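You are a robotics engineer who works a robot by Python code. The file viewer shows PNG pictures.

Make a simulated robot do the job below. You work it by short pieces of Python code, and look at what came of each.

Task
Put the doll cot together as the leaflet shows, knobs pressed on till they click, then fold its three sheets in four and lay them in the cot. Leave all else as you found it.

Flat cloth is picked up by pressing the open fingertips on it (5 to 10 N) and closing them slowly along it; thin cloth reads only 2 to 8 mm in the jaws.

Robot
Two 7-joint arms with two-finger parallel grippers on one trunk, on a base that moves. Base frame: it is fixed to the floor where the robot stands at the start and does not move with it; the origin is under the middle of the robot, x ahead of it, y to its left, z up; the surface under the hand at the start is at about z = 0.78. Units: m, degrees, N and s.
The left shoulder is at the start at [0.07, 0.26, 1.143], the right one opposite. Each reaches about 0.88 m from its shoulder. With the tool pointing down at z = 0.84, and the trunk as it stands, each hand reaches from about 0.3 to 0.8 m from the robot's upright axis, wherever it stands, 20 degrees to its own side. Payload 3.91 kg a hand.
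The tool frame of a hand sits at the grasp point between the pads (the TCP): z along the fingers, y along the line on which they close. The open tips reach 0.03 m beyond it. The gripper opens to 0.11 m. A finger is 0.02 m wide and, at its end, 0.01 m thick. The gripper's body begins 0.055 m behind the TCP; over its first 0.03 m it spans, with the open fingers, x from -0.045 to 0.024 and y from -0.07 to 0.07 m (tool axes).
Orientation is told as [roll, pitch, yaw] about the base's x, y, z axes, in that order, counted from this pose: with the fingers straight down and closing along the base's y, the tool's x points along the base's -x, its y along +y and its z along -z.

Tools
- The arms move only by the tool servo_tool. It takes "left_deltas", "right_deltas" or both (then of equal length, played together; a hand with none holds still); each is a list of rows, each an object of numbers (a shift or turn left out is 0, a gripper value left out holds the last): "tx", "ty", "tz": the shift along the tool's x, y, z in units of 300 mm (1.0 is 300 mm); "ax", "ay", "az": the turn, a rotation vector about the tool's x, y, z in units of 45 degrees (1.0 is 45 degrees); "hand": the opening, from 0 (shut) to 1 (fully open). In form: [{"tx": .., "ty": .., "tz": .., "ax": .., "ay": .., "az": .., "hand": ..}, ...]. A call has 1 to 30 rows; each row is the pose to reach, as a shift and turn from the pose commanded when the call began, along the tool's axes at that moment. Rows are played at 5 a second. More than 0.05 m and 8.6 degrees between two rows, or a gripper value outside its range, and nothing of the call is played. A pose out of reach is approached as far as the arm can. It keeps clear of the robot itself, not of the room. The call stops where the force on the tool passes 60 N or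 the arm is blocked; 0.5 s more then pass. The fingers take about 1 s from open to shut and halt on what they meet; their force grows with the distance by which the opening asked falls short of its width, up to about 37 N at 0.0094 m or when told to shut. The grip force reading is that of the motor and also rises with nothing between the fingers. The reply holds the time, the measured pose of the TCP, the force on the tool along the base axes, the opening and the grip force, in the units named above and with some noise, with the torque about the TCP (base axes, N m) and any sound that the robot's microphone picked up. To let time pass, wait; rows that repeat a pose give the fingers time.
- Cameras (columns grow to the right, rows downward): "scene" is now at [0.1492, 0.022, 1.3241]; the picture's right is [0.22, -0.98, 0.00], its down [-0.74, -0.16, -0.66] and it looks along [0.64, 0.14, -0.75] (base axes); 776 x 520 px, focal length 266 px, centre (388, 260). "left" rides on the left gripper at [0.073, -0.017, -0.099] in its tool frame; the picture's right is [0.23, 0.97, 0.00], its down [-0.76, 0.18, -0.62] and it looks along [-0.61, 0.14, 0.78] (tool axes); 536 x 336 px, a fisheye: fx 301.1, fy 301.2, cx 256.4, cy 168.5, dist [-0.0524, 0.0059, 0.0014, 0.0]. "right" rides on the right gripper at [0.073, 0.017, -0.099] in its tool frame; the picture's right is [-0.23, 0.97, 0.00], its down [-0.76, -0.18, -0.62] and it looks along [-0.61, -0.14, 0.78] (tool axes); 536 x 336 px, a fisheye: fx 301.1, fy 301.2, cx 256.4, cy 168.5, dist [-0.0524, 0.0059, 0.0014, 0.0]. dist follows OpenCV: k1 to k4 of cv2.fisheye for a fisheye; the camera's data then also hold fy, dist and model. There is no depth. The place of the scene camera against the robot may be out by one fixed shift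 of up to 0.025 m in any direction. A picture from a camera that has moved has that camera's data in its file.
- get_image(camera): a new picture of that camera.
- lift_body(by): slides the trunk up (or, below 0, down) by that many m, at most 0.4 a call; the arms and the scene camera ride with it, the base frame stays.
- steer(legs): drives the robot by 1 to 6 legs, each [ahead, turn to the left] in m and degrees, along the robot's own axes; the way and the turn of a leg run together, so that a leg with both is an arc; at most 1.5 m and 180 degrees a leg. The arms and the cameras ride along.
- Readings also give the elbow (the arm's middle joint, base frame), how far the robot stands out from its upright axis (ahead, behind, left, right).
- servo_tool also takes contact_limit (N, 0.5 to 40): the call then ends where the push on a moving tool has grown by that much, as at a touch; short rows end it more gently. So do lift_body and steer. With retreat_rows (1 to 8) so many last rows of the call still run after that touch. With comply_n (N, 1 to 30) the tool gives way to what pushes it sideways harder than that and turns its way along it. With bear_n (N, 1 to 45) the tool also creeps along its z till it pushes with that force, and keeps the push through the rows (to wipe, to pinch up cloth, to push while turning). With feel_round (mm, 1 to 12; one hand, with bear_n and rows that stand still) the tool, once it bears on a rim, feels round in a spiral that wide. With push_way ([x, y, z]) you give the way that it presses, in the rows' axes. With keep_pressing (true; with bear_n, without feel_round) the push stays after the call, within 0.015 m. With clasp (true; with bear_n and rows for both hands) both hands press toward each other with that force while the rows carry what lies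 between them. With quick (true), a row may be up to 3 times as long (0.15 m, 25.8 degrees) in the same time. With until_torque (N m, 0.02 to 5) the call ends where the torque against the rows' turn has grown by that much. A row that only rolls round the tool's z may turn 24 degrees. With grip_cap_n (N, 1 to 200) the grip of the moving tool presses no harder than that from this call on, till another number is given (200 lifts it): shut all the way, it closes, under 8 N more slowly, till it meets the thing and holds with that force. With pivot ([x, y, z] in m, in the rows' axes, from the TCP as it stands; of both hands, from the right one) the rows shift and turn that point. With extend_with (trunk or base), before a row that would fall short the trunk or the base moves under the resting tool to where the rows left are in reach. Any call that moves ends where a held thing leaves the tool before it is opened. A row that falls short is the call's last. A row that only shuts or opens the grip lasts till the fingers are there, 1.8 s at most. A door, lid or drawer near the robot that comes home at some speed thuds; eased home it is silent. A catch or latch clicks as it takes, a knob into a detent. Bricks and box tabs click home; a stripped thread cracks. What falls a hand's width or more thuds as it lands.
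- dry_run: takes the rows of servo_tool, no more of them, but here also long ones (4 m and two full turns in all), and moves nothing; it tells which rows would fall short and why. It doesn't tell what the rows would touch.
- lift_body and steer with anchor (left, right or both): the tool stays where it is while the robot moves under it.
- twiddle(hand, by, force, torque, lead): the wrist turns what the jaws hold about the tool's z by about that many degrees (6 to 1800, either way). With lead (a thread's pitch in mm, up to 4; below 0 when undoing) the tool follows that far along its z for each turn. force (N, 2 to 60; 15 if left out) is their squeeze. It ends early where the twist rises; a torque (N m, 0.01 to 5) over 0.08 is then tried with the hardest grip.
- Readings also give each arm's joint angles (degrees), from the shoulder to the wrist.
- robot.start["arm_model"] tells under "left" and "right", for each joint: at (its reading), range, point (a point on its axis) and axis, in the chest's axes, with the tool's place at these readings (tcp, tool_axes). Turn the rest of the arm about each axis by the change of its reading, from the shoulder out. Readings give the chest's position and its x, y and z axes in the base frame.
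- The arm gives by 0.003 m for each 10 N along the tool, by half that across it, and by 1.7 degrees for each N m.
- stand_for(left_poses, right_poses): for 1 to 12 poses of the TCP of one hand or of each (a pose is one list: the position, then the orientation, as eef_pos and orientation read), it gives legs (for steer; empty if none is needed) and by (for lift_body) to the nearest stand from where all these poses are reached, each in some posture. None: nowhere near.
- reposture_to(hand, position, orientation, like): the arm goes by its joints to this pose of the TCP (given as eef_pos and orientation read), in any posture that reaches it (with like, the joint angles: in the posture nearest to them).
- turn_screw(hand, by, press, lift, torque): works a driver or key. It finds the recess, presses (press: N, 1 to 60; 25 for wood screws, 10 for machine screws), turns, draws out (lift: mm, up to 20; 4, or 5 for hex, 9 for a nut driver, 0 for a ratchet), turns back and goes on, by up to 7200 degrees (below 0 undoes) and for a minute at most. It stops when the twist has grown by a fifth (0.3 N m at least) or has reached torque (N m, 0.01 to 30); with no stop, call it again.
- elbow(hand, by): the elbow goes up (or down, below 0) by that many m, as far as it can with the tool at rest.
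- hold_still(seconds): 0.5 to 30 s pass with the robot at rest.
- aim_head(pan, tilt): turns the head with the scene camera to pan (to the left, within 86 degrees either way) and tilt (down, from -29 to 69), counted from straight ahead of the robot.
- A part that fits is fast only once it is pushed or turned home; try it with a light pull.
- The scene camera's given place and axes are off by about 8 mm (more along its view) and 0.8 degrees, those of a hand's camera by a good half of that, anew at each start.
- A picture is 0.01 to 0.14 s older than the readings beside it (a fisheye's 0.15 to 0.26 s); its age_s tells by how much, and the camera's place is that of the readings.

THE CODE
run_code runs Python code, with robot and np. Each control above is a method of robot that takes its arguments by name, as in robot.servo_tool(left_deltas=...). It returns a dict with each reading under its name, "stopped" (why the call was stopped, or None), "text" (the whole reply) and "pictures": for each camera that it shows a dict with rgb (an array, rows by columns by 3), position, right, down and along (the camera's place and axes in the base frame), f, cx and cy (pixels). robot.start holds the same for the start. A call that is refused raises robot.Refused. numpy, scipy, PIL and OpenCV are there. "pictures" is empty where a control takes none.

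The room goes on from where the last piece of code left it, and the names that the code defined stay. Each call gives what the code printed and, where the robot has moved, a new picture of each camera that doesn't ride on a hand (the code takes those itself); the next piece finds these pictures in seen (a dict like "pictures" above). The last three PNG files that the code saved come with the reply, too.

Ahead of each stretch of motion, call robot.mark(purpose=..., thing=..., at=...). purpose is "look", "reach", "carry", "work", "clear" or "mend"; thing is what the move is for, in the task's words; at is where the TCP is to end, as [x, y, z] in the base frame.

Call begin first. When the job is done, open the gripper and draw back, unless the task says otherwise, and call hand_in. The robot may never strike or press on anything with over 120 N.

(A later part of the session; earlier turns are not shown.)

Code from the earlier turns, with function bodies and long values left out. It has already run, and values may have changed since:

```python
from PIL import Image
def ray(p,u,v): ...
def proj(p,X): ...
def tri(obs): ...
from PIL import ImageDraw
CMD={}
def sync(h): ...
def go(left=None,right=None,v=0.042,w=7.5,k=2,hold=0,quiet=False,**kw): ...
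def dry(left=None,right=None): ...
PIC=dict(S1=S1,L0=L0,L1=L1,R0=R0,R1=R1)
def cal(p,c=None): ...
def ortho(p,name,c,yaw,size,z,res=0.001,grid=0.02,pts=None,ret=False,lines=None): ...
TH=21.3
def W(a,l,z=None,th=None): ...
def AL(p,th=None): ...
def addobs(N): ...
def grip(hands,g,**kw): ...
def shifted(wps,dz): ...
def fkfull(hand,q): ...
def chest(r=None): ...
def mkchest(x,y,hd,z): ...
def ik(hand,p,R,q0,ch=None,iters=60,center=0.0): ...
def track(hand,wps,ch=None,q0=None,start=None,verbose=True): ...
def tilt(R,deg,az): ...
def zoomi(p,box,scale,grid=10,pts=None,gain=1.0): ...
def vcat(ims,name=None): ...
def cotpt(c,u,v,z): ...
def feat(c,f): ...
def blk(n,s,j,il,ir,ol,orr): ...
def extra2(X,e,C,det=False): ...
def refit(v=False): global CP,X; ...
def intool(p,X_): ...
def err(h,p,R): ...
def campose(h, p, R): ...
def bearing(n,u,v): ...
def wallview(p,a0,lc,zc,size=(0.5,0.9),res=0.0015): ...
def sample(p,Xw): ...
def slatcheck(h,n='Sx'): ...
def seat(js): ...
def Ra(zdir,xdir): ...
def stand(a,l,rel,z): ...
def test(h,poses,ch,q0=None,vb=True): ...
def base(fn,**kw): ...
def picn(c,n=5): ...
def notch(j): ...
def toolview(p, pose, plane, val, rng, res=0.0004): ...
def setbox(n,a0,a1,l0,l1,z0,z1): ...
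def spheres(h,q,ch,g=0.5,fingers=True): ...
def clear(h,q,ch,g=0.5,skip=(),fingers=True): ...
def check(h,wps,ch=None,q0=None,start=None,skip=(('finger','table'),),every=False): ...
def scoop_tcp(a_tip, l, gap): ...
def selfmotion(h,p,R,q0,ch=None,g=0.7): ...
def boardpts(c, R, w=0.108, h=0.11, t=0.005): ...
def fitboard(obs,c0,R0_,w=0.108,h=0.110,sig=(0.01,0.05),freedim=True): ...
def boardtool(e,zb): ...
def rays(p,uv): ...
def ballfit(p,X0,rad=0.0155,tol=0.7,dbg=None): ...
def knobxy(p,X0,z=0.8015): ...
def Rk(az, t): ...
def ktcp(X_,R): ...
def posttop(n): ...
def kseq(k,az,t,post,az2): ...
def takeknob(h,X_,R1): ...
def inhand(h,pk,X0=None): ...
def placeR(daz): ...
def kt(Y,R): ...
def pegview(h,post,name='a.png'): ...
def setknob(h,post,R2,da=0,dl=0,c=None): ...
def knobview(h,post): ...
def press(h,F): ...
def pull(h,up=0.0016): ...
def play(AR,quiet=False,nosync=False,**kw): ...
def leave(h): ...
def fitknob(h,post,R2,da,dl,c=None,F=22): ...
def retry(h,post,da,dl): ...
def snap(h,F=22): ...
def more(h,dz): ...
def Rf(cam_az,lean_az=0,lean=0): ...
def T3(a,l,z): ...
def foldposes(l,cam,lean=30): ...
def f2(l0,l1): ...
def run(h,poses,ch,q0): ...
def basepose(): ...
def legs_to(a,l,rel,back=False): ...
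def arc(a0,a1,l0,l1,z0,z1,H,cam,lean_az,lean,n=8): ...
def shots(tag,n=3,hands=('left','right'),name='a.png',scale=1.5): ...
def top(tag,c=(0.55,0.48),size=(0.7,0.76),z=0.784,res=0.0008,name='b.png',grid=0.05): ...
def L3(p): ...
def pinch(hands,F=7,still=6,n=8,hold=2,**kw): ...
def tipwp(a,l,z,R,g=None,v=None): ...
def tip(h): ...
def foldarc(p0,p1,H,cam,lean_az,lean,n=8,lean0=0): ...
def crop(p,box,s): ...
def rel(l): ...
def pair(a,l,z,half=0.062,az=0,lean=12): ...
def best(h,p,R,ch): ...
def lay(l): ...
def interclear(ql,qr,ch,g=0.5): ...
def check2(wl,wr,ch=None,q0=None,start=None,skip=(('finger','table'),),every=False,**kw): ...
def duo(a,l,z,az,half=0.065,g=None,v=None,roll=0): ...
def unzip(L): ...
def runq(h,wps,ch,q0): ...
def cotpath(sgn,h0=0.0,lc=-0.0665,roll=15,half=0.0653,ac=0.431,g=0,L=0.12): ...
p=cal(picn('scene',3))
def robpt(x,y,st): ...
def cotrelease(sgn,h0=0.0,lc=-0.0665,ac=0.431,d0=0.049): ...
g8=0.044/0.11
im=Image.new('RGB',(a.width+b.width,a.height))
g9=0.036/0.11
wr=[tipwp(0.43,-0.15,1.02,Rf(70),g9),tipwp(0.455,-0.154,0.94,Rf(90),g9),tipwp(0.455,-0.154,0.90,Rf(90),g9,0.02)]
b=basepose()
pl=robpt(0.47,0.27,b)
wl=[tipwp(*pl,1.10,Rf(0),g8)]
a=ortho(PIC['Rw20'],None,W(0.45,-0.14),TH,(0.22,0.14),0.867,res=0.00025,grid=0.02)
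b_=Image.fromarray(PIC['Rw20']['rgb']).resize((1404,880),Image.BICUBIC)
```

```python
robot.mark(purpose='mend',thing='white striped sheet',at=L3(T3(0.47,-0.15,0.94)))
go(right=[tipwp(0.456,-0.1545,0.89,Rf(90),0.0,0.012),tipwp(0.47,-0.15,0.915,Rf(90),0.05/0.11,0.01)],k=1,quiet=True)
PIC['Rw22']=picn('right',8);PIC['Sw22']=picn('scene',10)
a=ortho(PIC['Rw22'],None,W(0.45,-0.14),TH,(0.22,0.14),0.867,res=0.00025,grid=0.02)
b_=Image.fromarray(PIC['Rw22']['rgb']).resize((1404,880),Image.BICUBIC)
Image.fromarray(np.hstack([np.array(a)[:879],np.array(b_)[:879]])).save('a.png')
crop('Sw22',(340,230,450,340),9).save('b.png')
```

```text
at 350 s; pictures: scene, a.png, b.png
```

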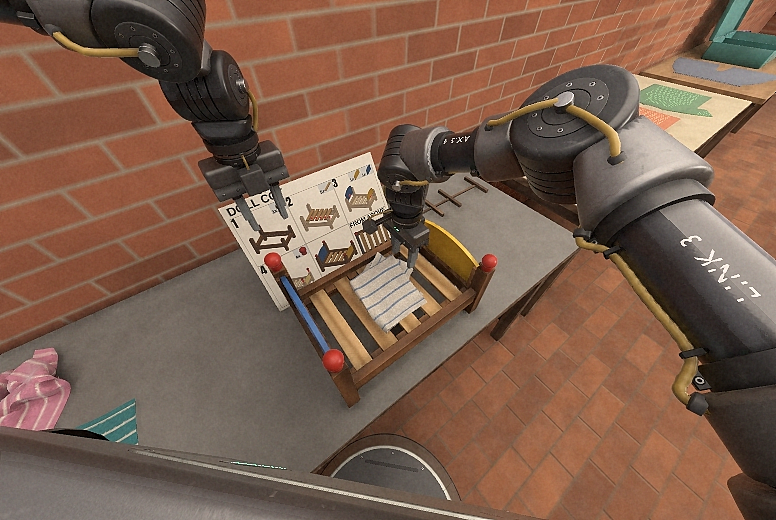

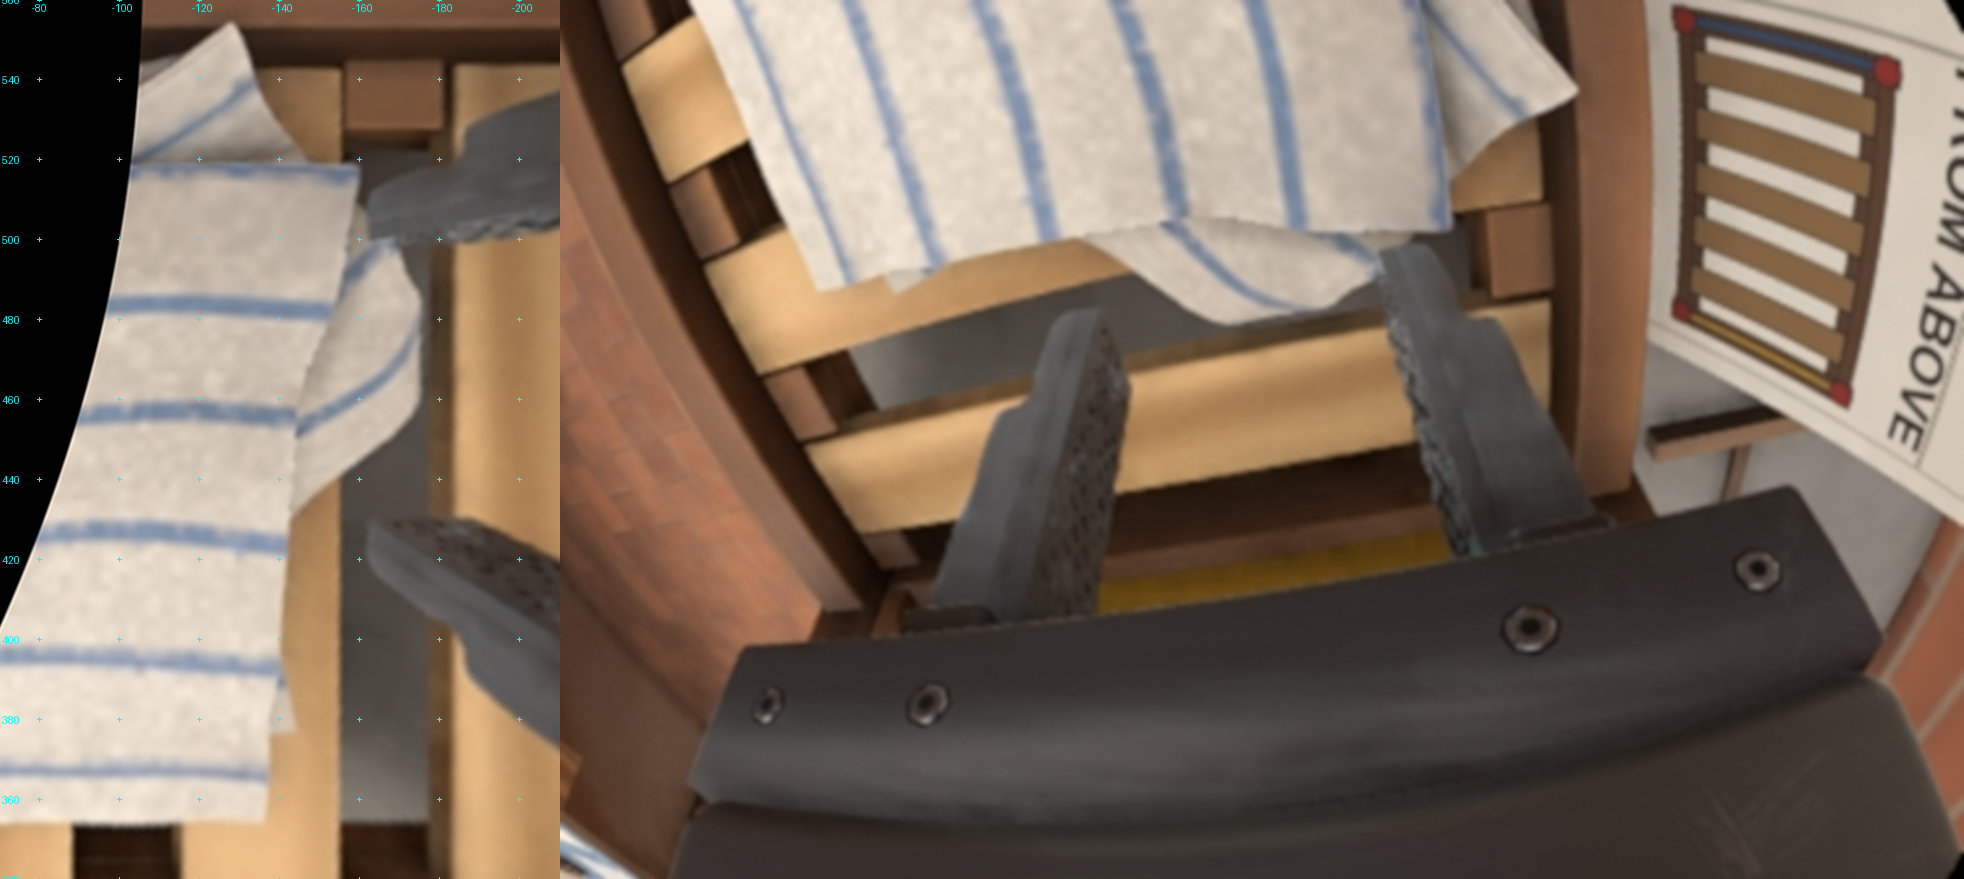

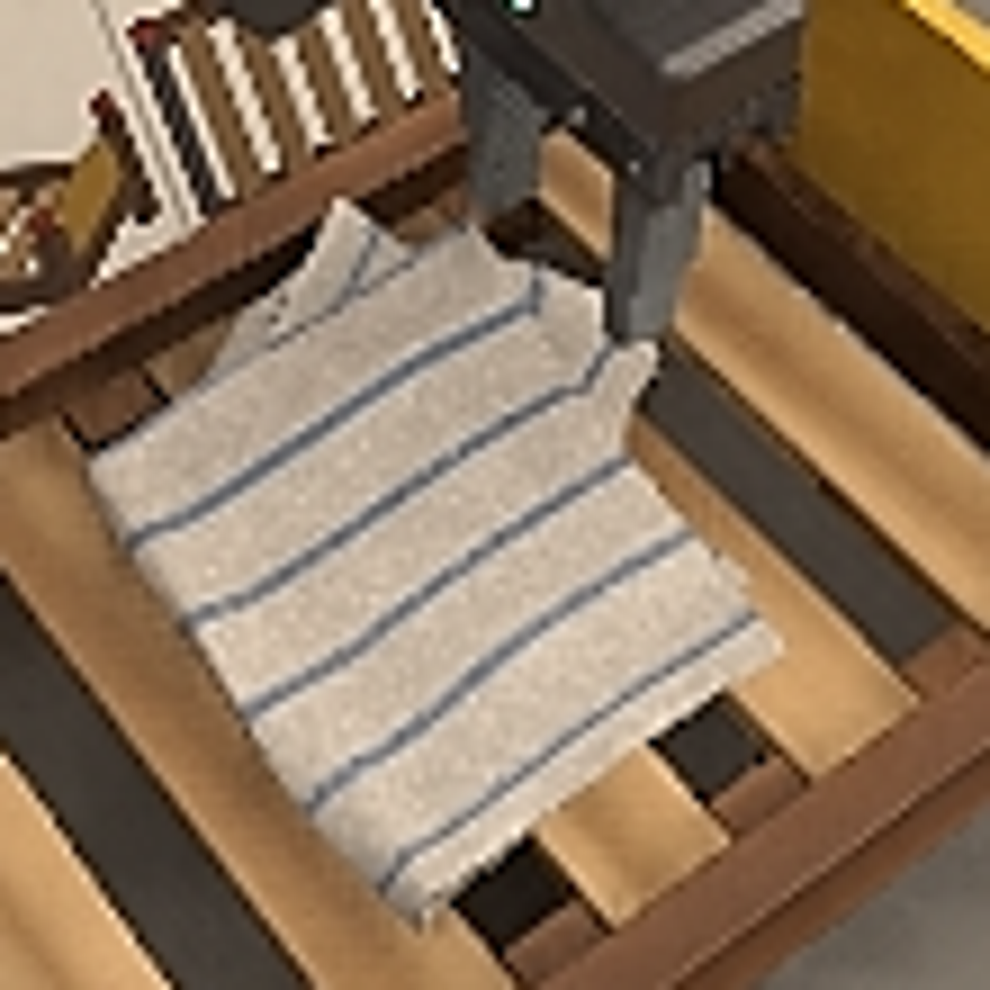

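```python
robot.mark(purpose='mend',thing='white striped sheet',at=L3(T3(0.472,-0.169,0.882)))
g10=0.078/0.11
go(right=[tipwp(0.472,-0.169,0.89,Rf(90),g10,0.012)],k=1,quiet=True)
r=go(right=[tipwp(0.472,-0.169,0.852,Rf(90),g10,0.01)],k=0,contact_limit=5)
print(tip('right'))
shots('w23',n=3,scale=1.7,hands=('right',),name='b.png')
if not r['stopped']:
    p_,R_,g_=CMD['right']
    r=play({'right':[(p_,R_,g10*(1-(i+1)/7)) for i in range(7)]+[(p_,R_,0)]})
    shots('w24',n=3,scale=2.4,hands=('right',))
```

```text
t 353.1 stopped: None base [-0.0428, 0.2399, -24.0] chest z 1.2524
  right [0.5009, 0.0135, 0.8792] [0.0, 0.4, -68.7] F [-0.1, -0.1, -0.1] T [0.02, -0.02, -0.01] w 0.078 gf 0.1 q [92.7, -14.4, -132.3, 54.6, -53.9, 25.9, -148.5] el [0.291, -0.065, 1.249]
  >> right joints allow a turn about the tool's z of: [350.0, -30.0]
[ 0.4716 -0.1692  0.8492]
t 362.1 stopped: None base [-0.0428, 0.2399, -24.0] chest z 1.2524
  right [0.5011, 0.0141, 0.8794] [-0.1, 0.4, -68.7] F [-0.2, -0.1, 0.1] T [0.0, -0.03, -0.01] w 0.0051 gf 36.3 q [92.7, -14.6, -132.4, 54.3, -54.0, 26.1, -148.5] el [0.291, -0.064, 1.248]
  >> right joints allow a turn about the tool's z of: [350.0, -30.0]
at 362 s; pictures: scene, b.png, a.png
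```

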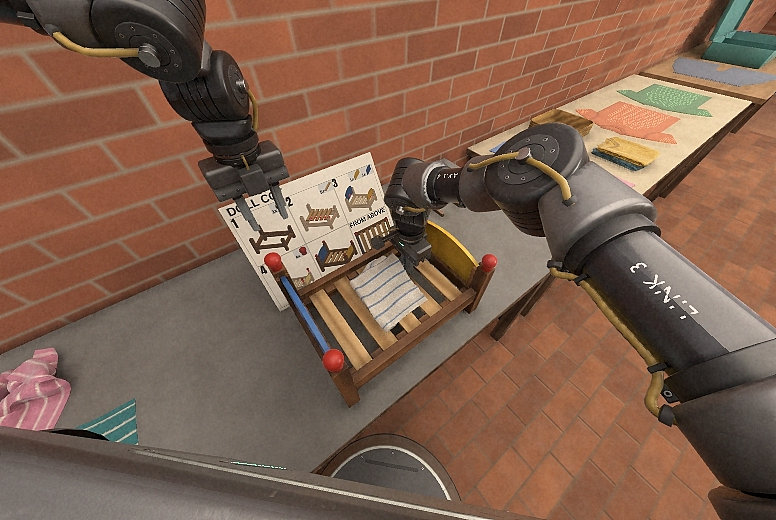

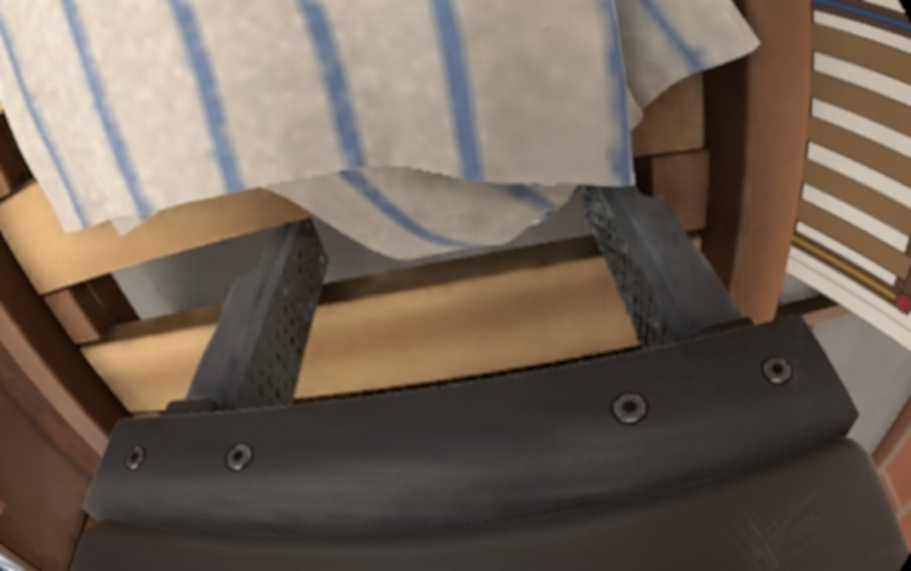

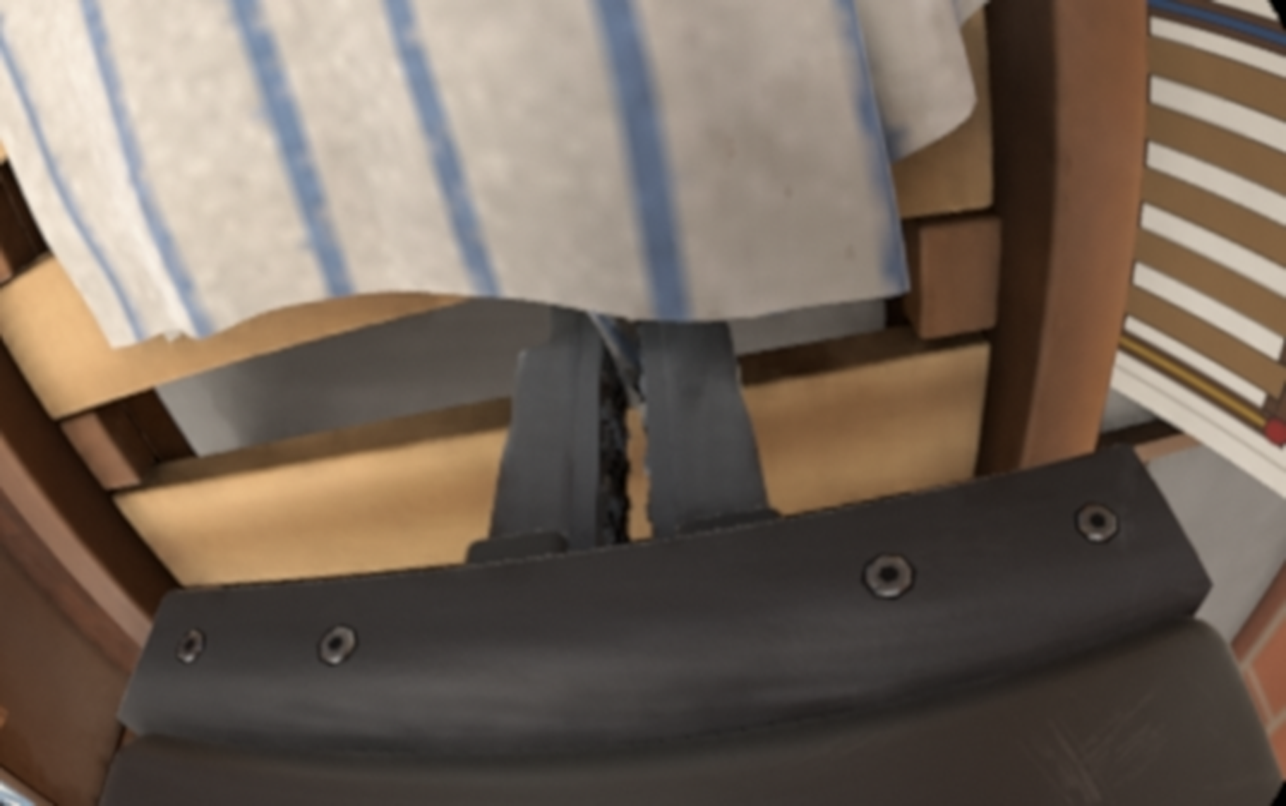

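```python
robot.mark(purpose='mend',thing='white striped sheet',at=L3(T3(0.39,-0.08,1.48)))
wr=[tipwp(0.472,-0.169,0.89,Rf(90),0,0.012),tipwp(0.46,-0.14,0.98,Rf(88,268,3),0,0.025),tipwp(0.43,-0.08,1.15,Rf(70,250,15),0,0.03),tipwp(0.40,-0.07,1.47,Rk(40,58),0,0.033)]
wl=[(CMD['left'][0],CMD['left'][1],None)]
check2(wl,wr,skip=(('finger','cot'),),every=False); dry(right=wr)
go(right=wr)
PIC['Sw25']=picn('scene',4); Image.fromarray(PIC['Sw25']['rgb']).resize((1552,1040),Image.LANCZOS).save('a.png')
```

```text
25 rows; inter (0.098, 'house', 'cam') ik {'left': 0.0, 'right': 0.0} clear {'left': (0.063, 'finger', 'FL'), 'right': (0.032, 'block', 'yellow')}
  end [ 128.   36. -119.  116.  -73.   25.   31.] [128.  26. -74.  89. -52.  38. -71.]
25 rows: every row is in reach
t 367.5 stopped: None base [-0.0428, 0.2399, -24.0] chest z 1.2524
  right [0.3858, 0.0539, 1.4833] [-0.3, 58.2, -118.7] F [-0.4, -1.3, -0.8] T [0.18, 0.0, 0.17] w 0.0043 gf 36.8 q [123.9, 24.5, -66.3, 88.2, -60.0, 35.3, -74.3] el [0.126, -0.262, 1.461]
  >> right joints allow a turn about the tool's z of: [250.0, -140.0]
at 368 s; pictures: scene, a.png
```

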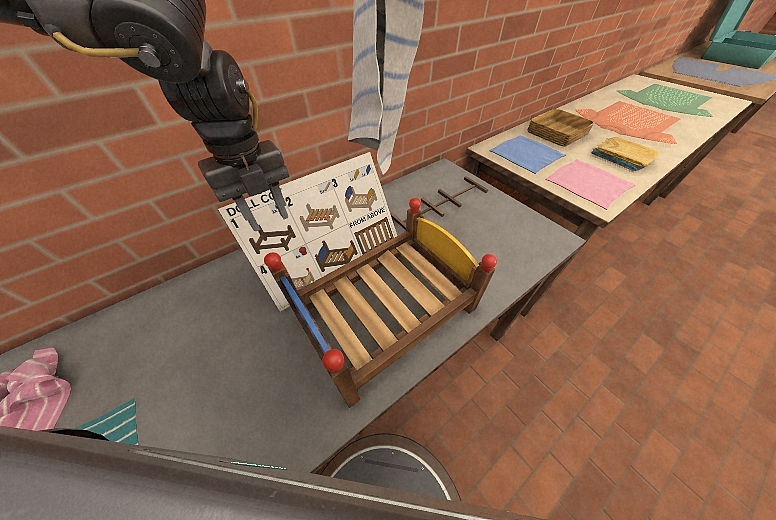

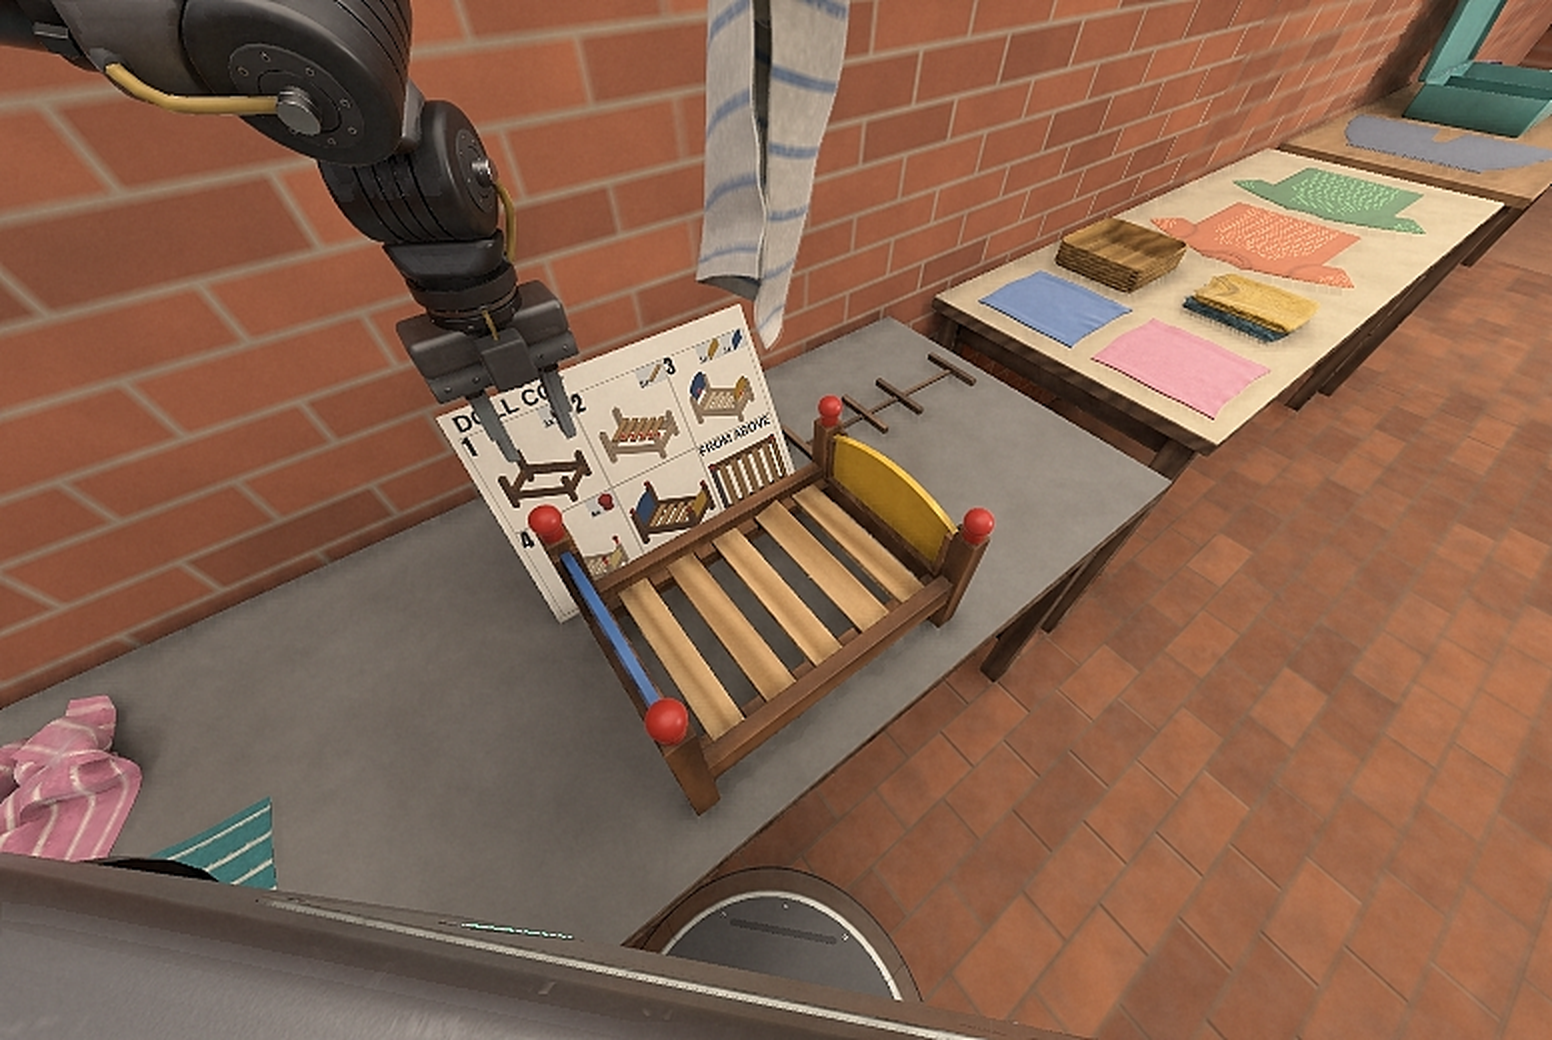

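```python
robot.mark(purpose='mend',thing='white striped sheet',at=L3(T3(0.41,0.30,1.30)))
base('steer',legs=[[-0.175,0],[0,45]])
print(basepose(),tip('left'),tip('right'))
wr=[tipwp(0.41,0.33,1.29,Rk(85,58),0,0.025)]
check('right',wr); go(right=wr,k=3)
def live(tag,cams=('scene',)):
    for c in cams: PIC[c[0].upper()+tag]=picn(c,1)
import time
time.sleep(2.0)
ims=[]
for i in range(3):
    live('w26'); ims.append(np.array(crop('Sw26',(360,20,520,320),4)))
Image.fromarray(np.hstack(ims)).save('a.png')
```

```text
t 372.2 stopped: None base [-0.2079, 0.3113, 21.6] chest z 1.2524
  left [0.1372, 0.733, 1.1308] [-0.3, 0.0, -113.6] F [-0.1, -0.1, 0.0] T [0.01, -0.03, 0.01] w 0.0433 gf 0.0 q [129.8, 35.1, -121.4, 115.6, -70.4, 25.9, 30.9] el [-0.067, 0.856, 1.448]
  right [0.2304, 0.485, 1.4828] [-0.1, 58.2, -73.4] F [0.7, -1.3, -0.8] T [0.12, 0.13, 0.05] w 0.0043 gf 37.0 q [123.9, 24.5, -66.3, 88.3, -60.1, 35.2, -74.3] el [0.271, 0.078, 1.461]
[-0.0806  0.3656  0.3   ] [0.394  0.6332 1.1008] [0.3929 0.3936 1.467 ]
right min clearance ((0.263, 'upper', 'NL'), 9) worst ik 0.0 end (0.263, 'upper', 'NL') [106.  40. -72. 112. -49.  24. -79.]
t 375.2 stopped: None base [-0.2079, 0.3113, 21.5] chest z 1.2524
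  right [0.269, 0.4329, 1.3062] [0.2, 57.7, -73.4] F [0.7, -1.1, -0.7] T [0.1, 0.14, 0.06] w 0.0043 gf 37.0 q [103.1, 39.4, -67.1, 111.5, -53.4, 23.4, -79.8] el [0.313, 0.001, 1.335]
  >> right joints allow a turn about the tool's z of: [250.0, -90.0]
at 376 s; pictures: scene, a.png
```

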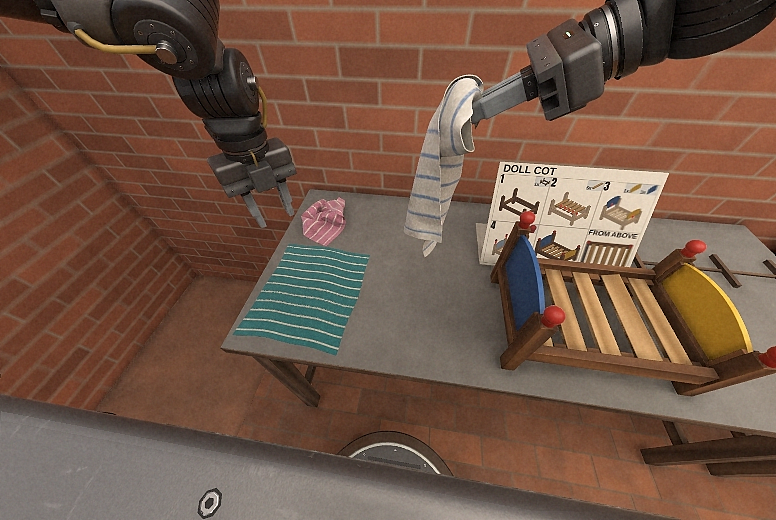

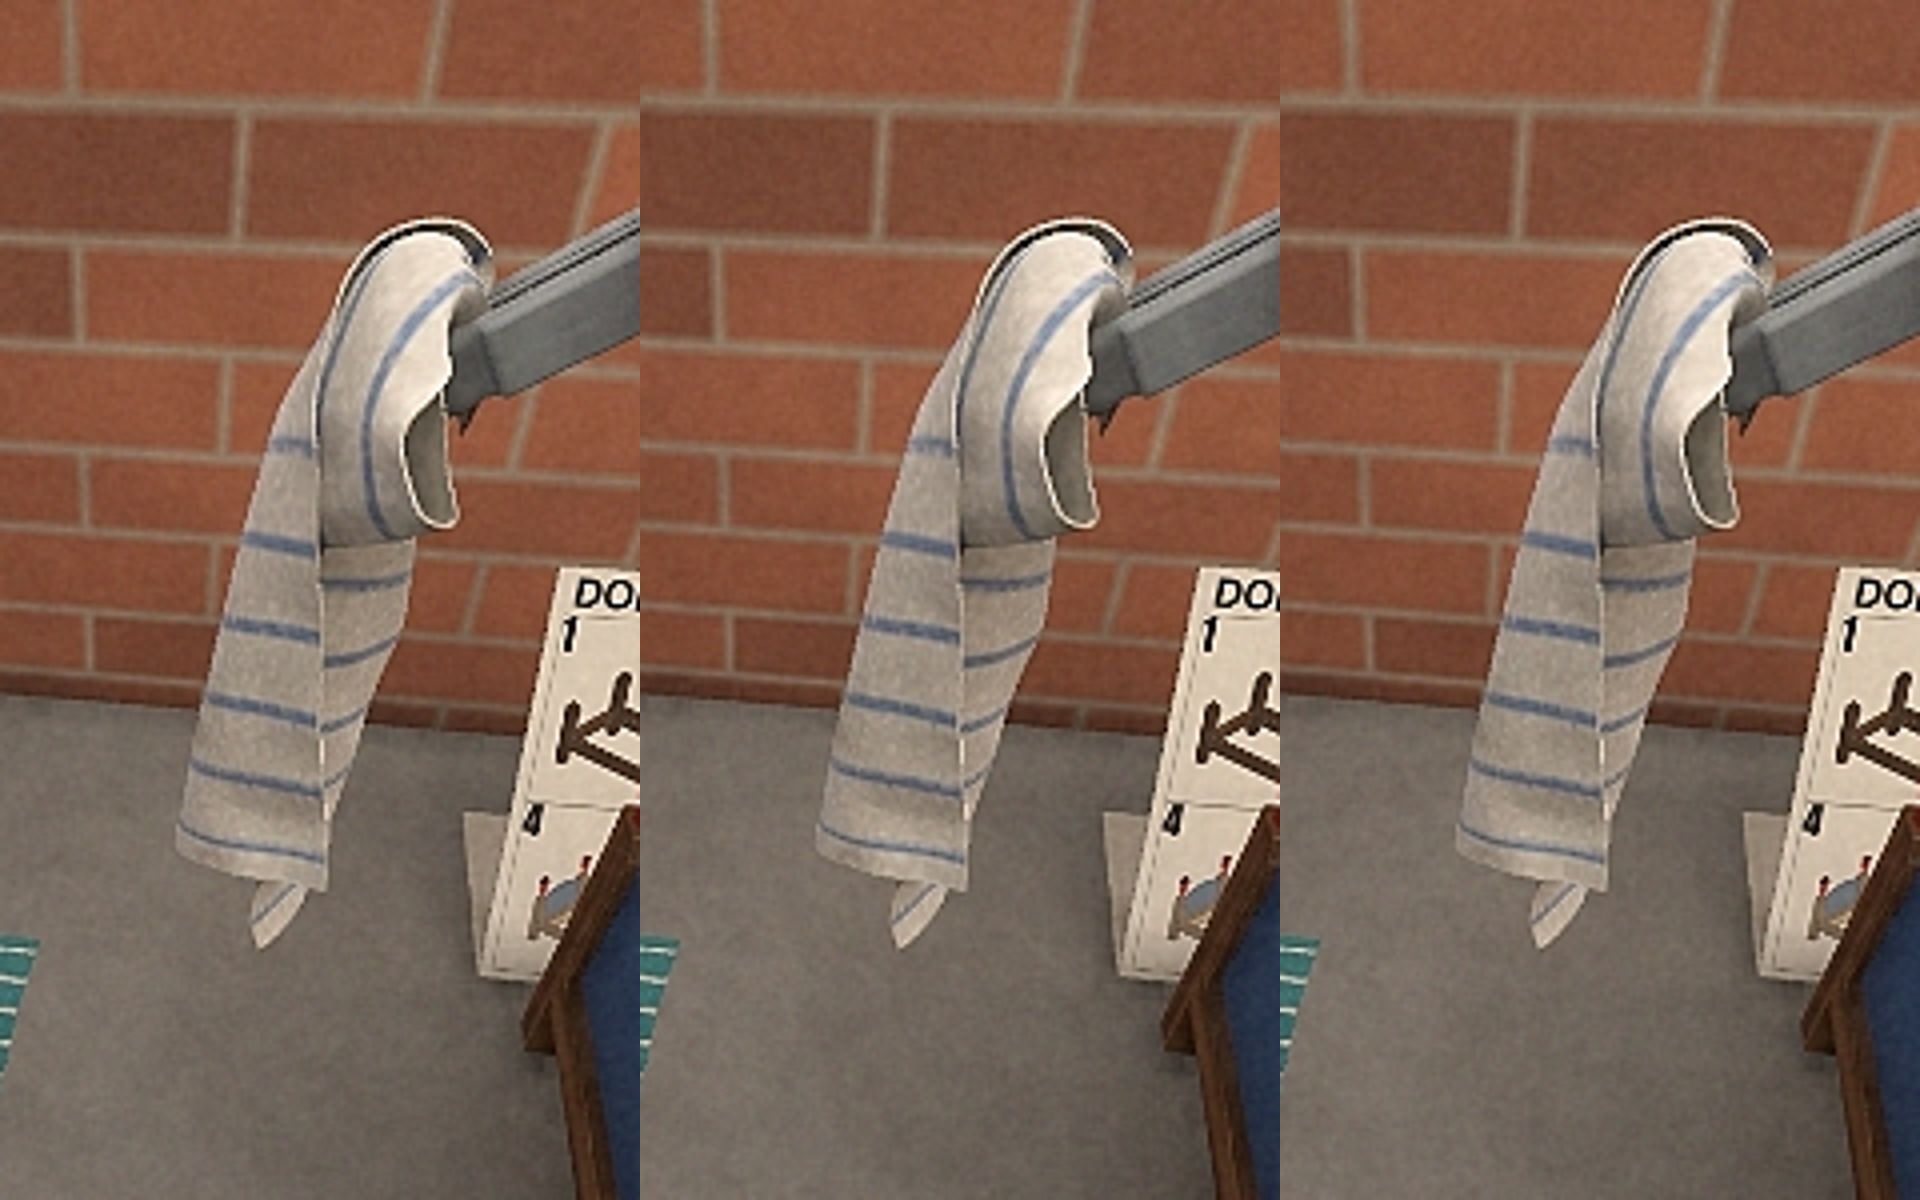

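```python
robot.mark(purpose='mend',thing='white striped sheet',at=L3(T3(0.42,0.50,1.07)))
sync('left')
wl=[tipwp(0.42,0.49,1.06,Rk(-90,65),0.04/0.11)]
check2(wl,[(CMD['right'][0],CMD['right'][1],None)]); go(left=wl)
PIC['Lw27']=picn('left',5);PIC['Sw27']=picn('scene',5);PIC['Rw27']=picn('right',3)
Image.fromarray(PIC['Lw27']['rgb']).resize((1608,1008),Image.BICUBIC).save('a.png')
crop('Sw27',(380,160,480,280),9).save('b.png')
Image.fromarray(PIC['Rw27']['rgb']).resize((1072,672),Image.BICUBIC).save('c.png')
```

```text
22 rows; inter (0.244, 'house', 'finger') ik {'left': 0.0, 'right': 0.0} clear {'left': (0.278, 'block', 'table'), 'right': (0.257, 'upper', 'NL')}
  end [  85.   55.  -94.  110.  -25.   28. -113.] [106.  41. -72. 112. -49.  24. -79.]
t 381.1 stopped: None base [-0.2079, 0.3113, 21.5] chest z 1.2534
  left [0.2034, 0.6339, 1.0728] [0.2, 65.0, 111.4] F [-2.4, 1.6, 2.8] T [0.23, -0.01, 0.22] w 0.0406 gf 0.2 q [97.1, 52.9, -114.9, 110.4, -11.2, 29.4, -108.5] el [-0.109, 0.935, 1.272]
  >> left joints allow a turn about the tool's z of: [70.0, -290.0]
at 381 s; pictures: scene, a.png, b.png, c.png
```

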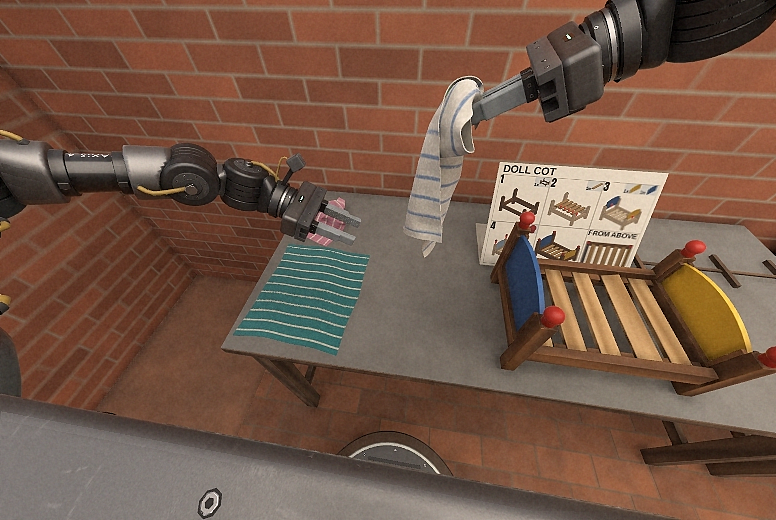

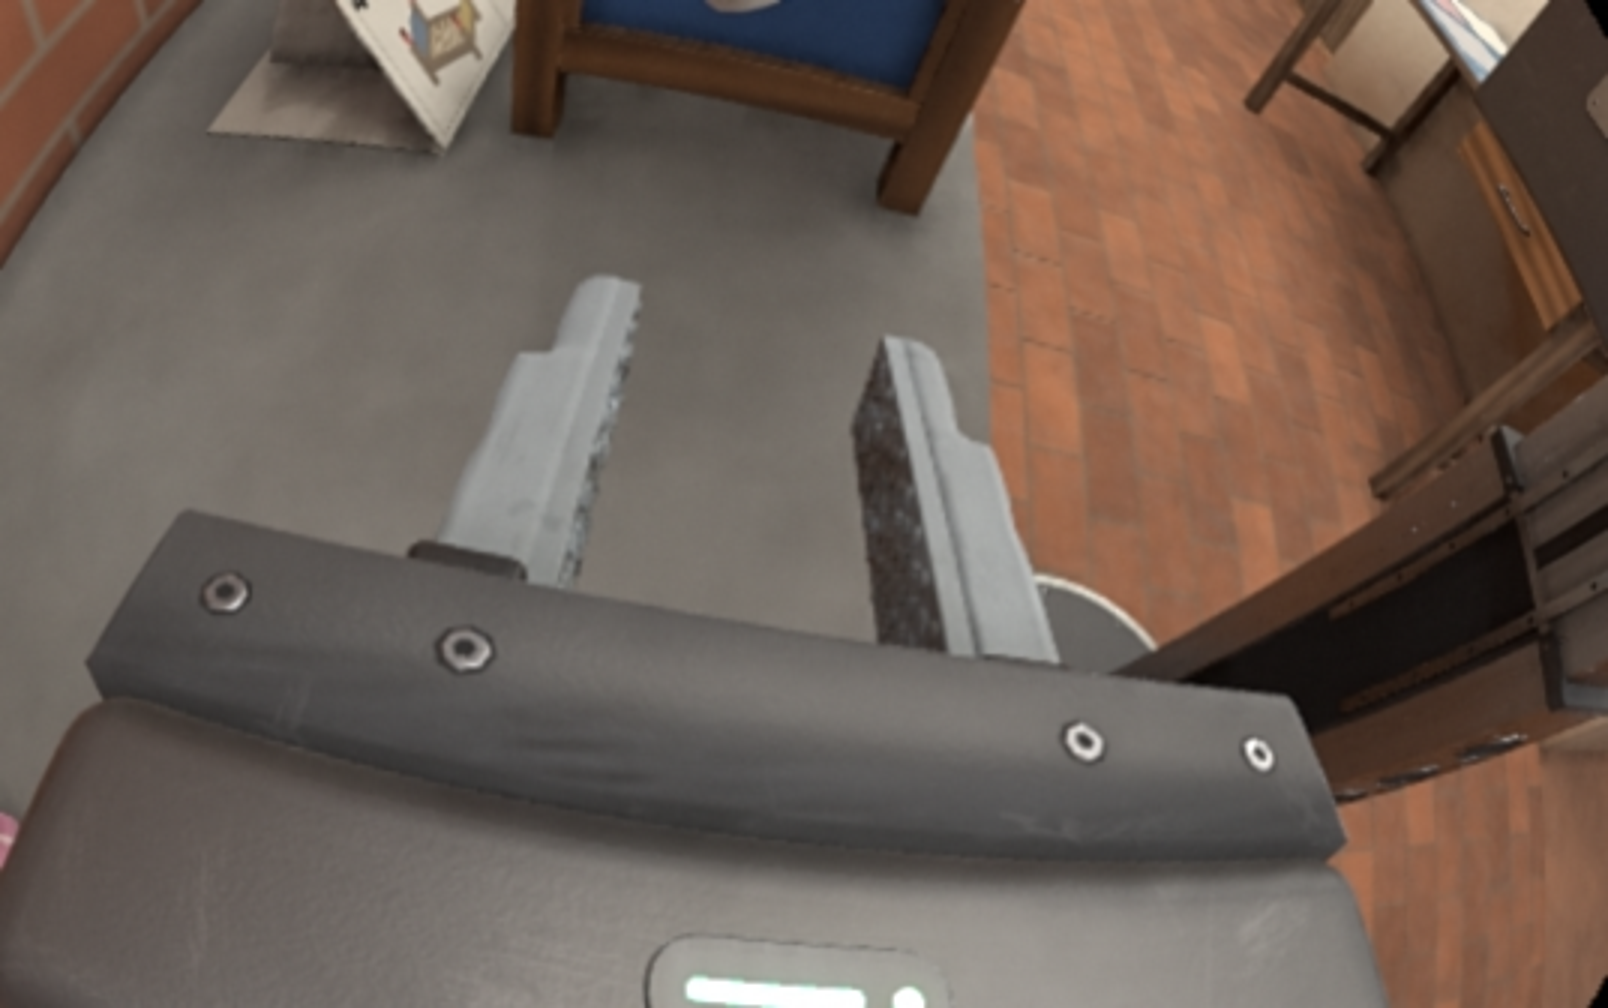

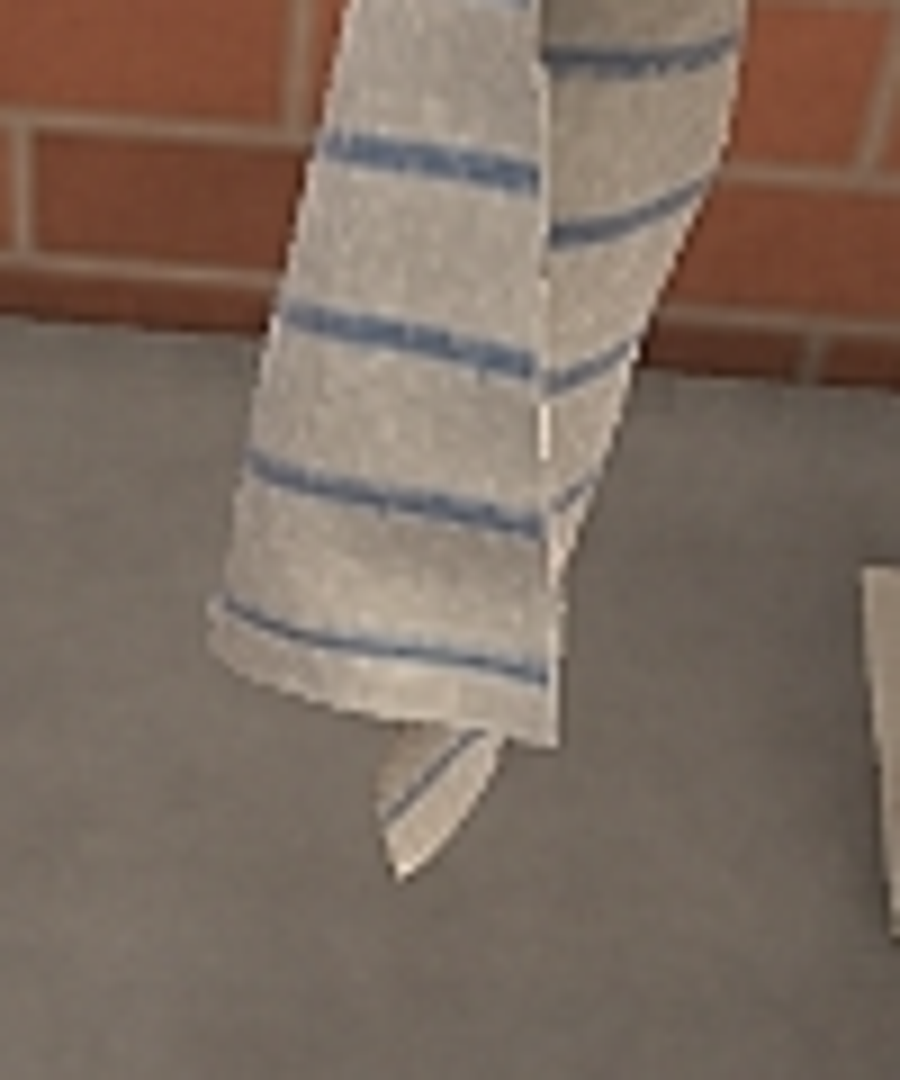

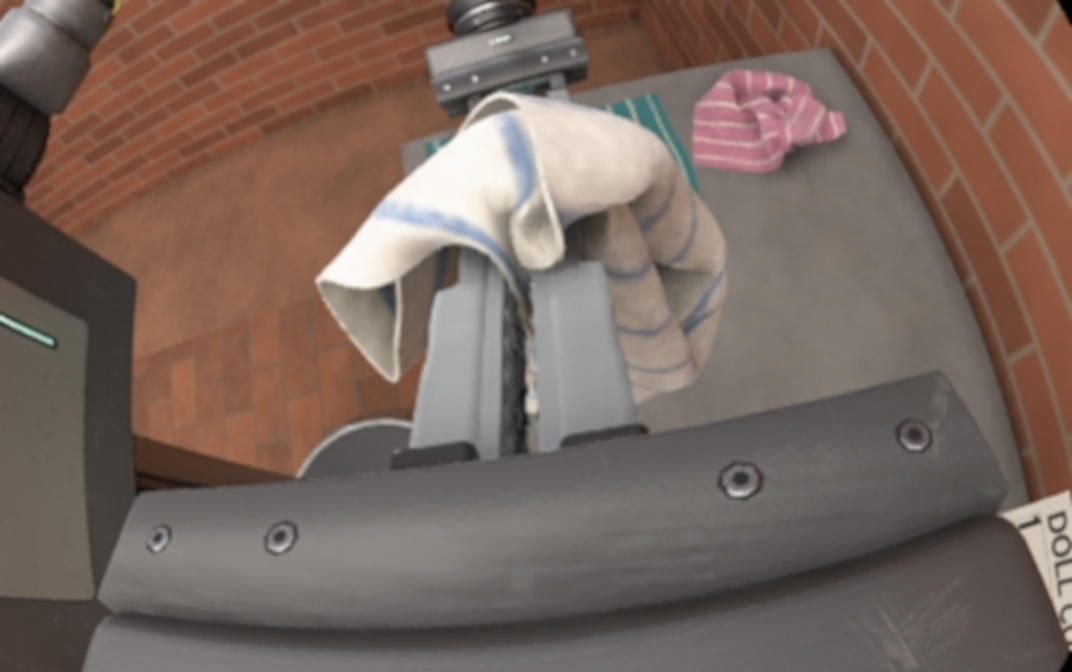

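```python
def T(*obs):
    X,r=tri([(cal(PIC[n]),u,v) for n,u,v in obs]); print(AL(X).round(4),r); return AL(X)
crop('Lw27',(220,0,280,20),16).save('a.png')
for u,v in[(238,1.5),(245,3),(258,0)]: T(('Lw27',u,v),('Sw27',424.2,257.3))
def onplane_a(n,u,v,a):
    o,d=ray(cal(PIC[n]),u,v); o2=AL(o); d2=AL(o+d)-o2; return o2+d2*(a-o2[0])/d2[0]
for a_ in(0.38,0.40,0.42,0.44): print(a_,onplane_a('Sw27',441.5,242.3,a_).round(3),onplane_a('Sw27',403,231,a_).round(3),onplane_a('Sw27',424.2,257.3,a_).round(3))
```

```text
[0.4297 0.3417 1.0191] [20.2, 20.2]
[0.4248 0.3424 1.0213] [17.8, 17.8]
[0.4152 0.3433 1.0298] [16.1, 16.1]
0.38 [0.38  0.325 1.093] [0.38  0.393 1.111] [0.38  0.351 1.048]
0.4 [0.4   0.322 1.073] [0.4   0.395 1.092] [0.4   0.35  1.025]
0.42 [0.42  0.32  1.052] [0.42  0.397 1.073] [0.42  0.349 1.002]
0.44 [0.44  0.317 1.032] [0.44  0.398 1.053] [0.44  0.348 0.978]
at 381 s; pictures: a.png
```

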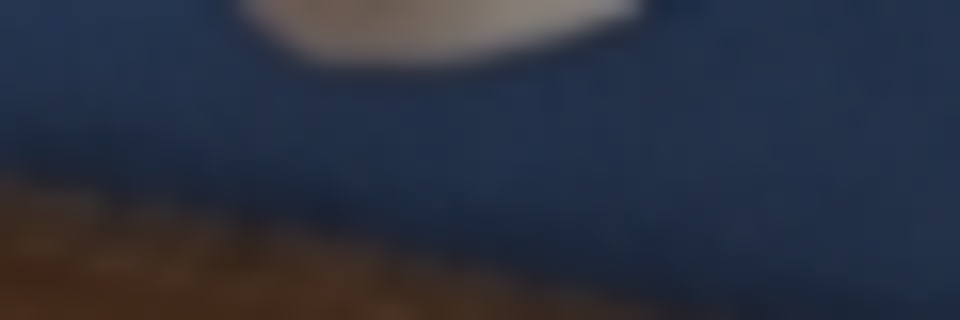

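```python
wl=[tipwp(0.40,0.46,1.09,Rk(-90,86),0.04/0.11)]
go(left=wl,quiet=True)
PIC['Lw28']=picn('left',5);PIC['Sw28']=picn('scene',5)
crop('Lw28',(130,0,400,200),5).save('a.png')
```

```text
at 383 s; pictures: scene, a.png
```

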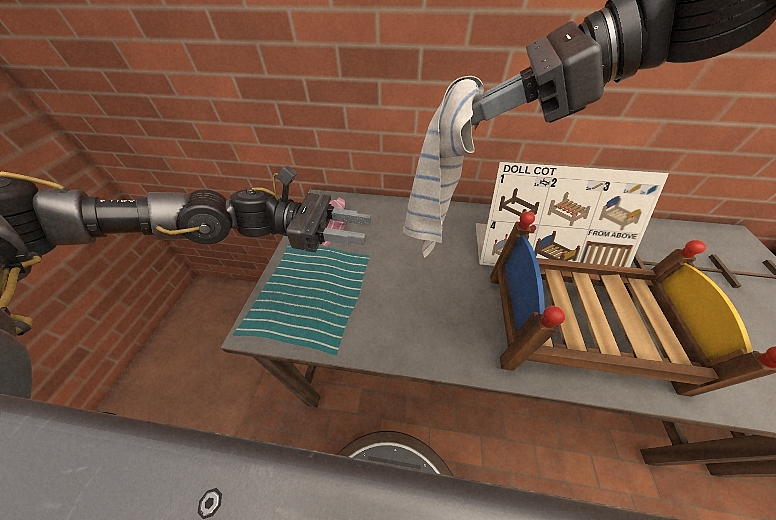

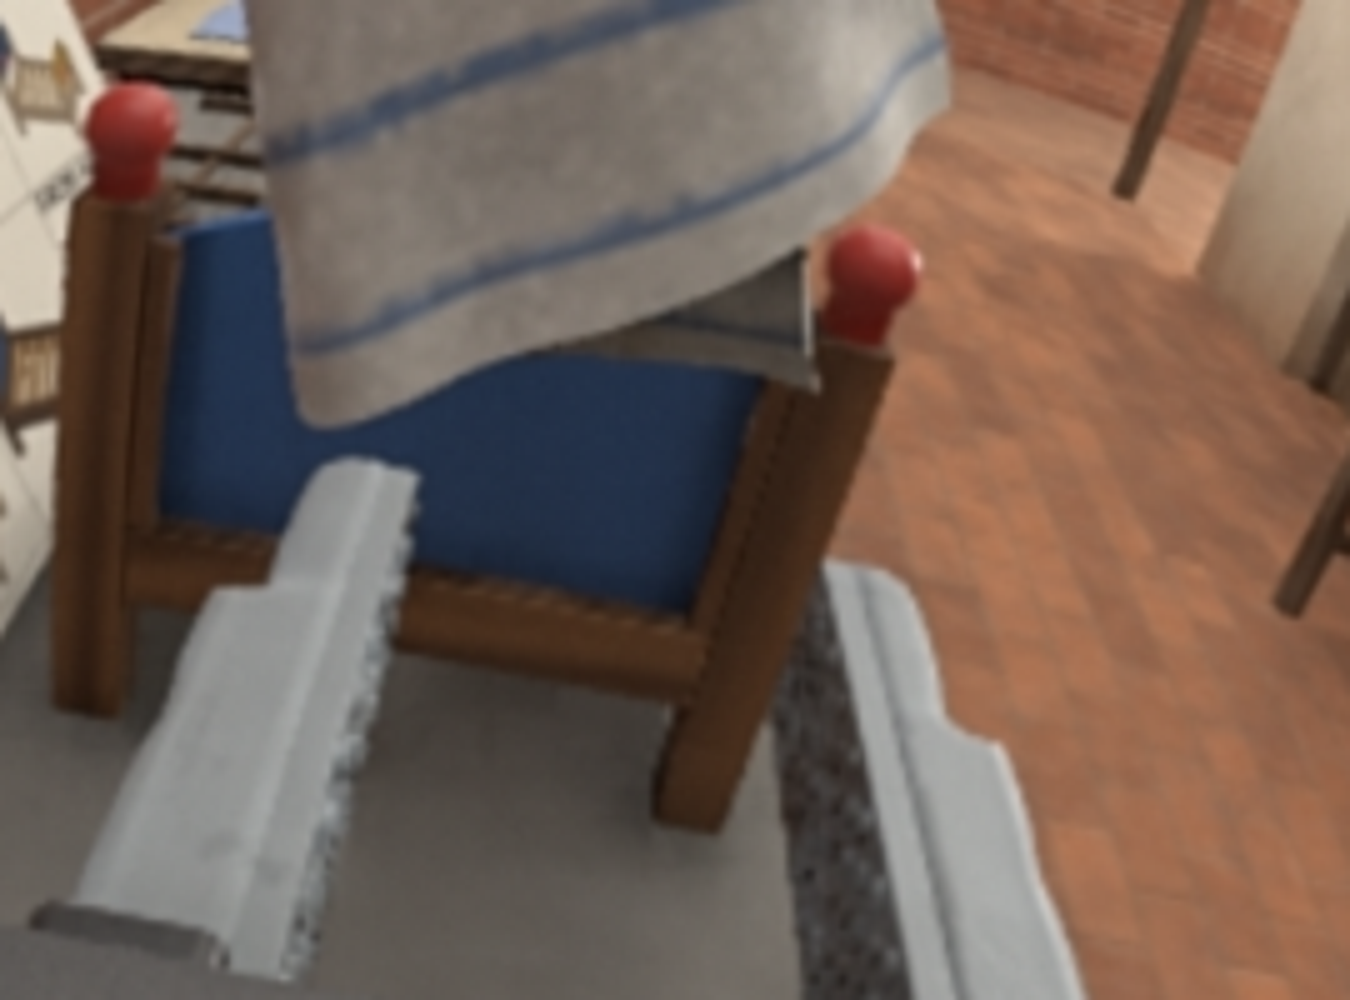

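```python
print('tongue corner');c1=T(('Lw28',293.2,77.8),('Sw28',424.2,257.3))
print('alt');T(('Lw28',293.2,77.8),('Sw28',441.5,242.3))
print('front corner');T(('Lw28',320,21),('Sw28',441.5,242.3)); T(('Lw28',320,21),('Sw28',403,231))
print('stripe at side edge');T(('Lw28',291,68),('Sw28',422.3,251.3))
print('stripe inner');T(('Lw28',262,63.5),('Sw28',433,241))
print('far fold');T(('Lw28',193,85),('Lw27',245,3))
def epi(n1,u,v,n2,im,box,s,col):
    o,d=ray(cal(PIC[n1]),u,v); D=ImageDraw.Draw(im)
    pts=[proj(cal(PIC[n2]),o+d*t)[:2] for t in np.linspace(0.15,0.7,40)]
    D.line([((x-box[0]+.5)*s,(y-box[1]+.5)*s) for x,y in pts],fill=col)
box=(130,0,400,200);im=crop('Lw28',box,5)
epi('Sw28',424.2,257.3,'Lw28',im,box,5,(0,255,0));epi('Sw28',441.5,242.3,'Lw28',im,box,5,(255,0,0));epi('Sw28',403,231,'Lw28',im,box,5,(255,255,0));epi('Sw28',435.5,242,'Lw28',im,box,5,(0,255,255))
im.save('a.png')
```

```text
tongue corner
[0.361  0.3513 1.0713] [0.9, 0.9]
alt
[0.3705 0.3321 1.0792] [18.2, 18.2]
front corner
[0.3499 0.3284 1.1244] [0.3, 0.3]
[0.3627 0.3905 1.1334] [4.0, 4.0]
stripe at side edge
[0.3663 0.3558 1.0814] [1.3, 1.3]
stripe inner
[0.3926 0.3396 1.0766] [3.6, 3.6]
far fold
[0.4372 0.4164 1.0813] [1.5, 1.5]
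at 383 s; pictures: a.png
```

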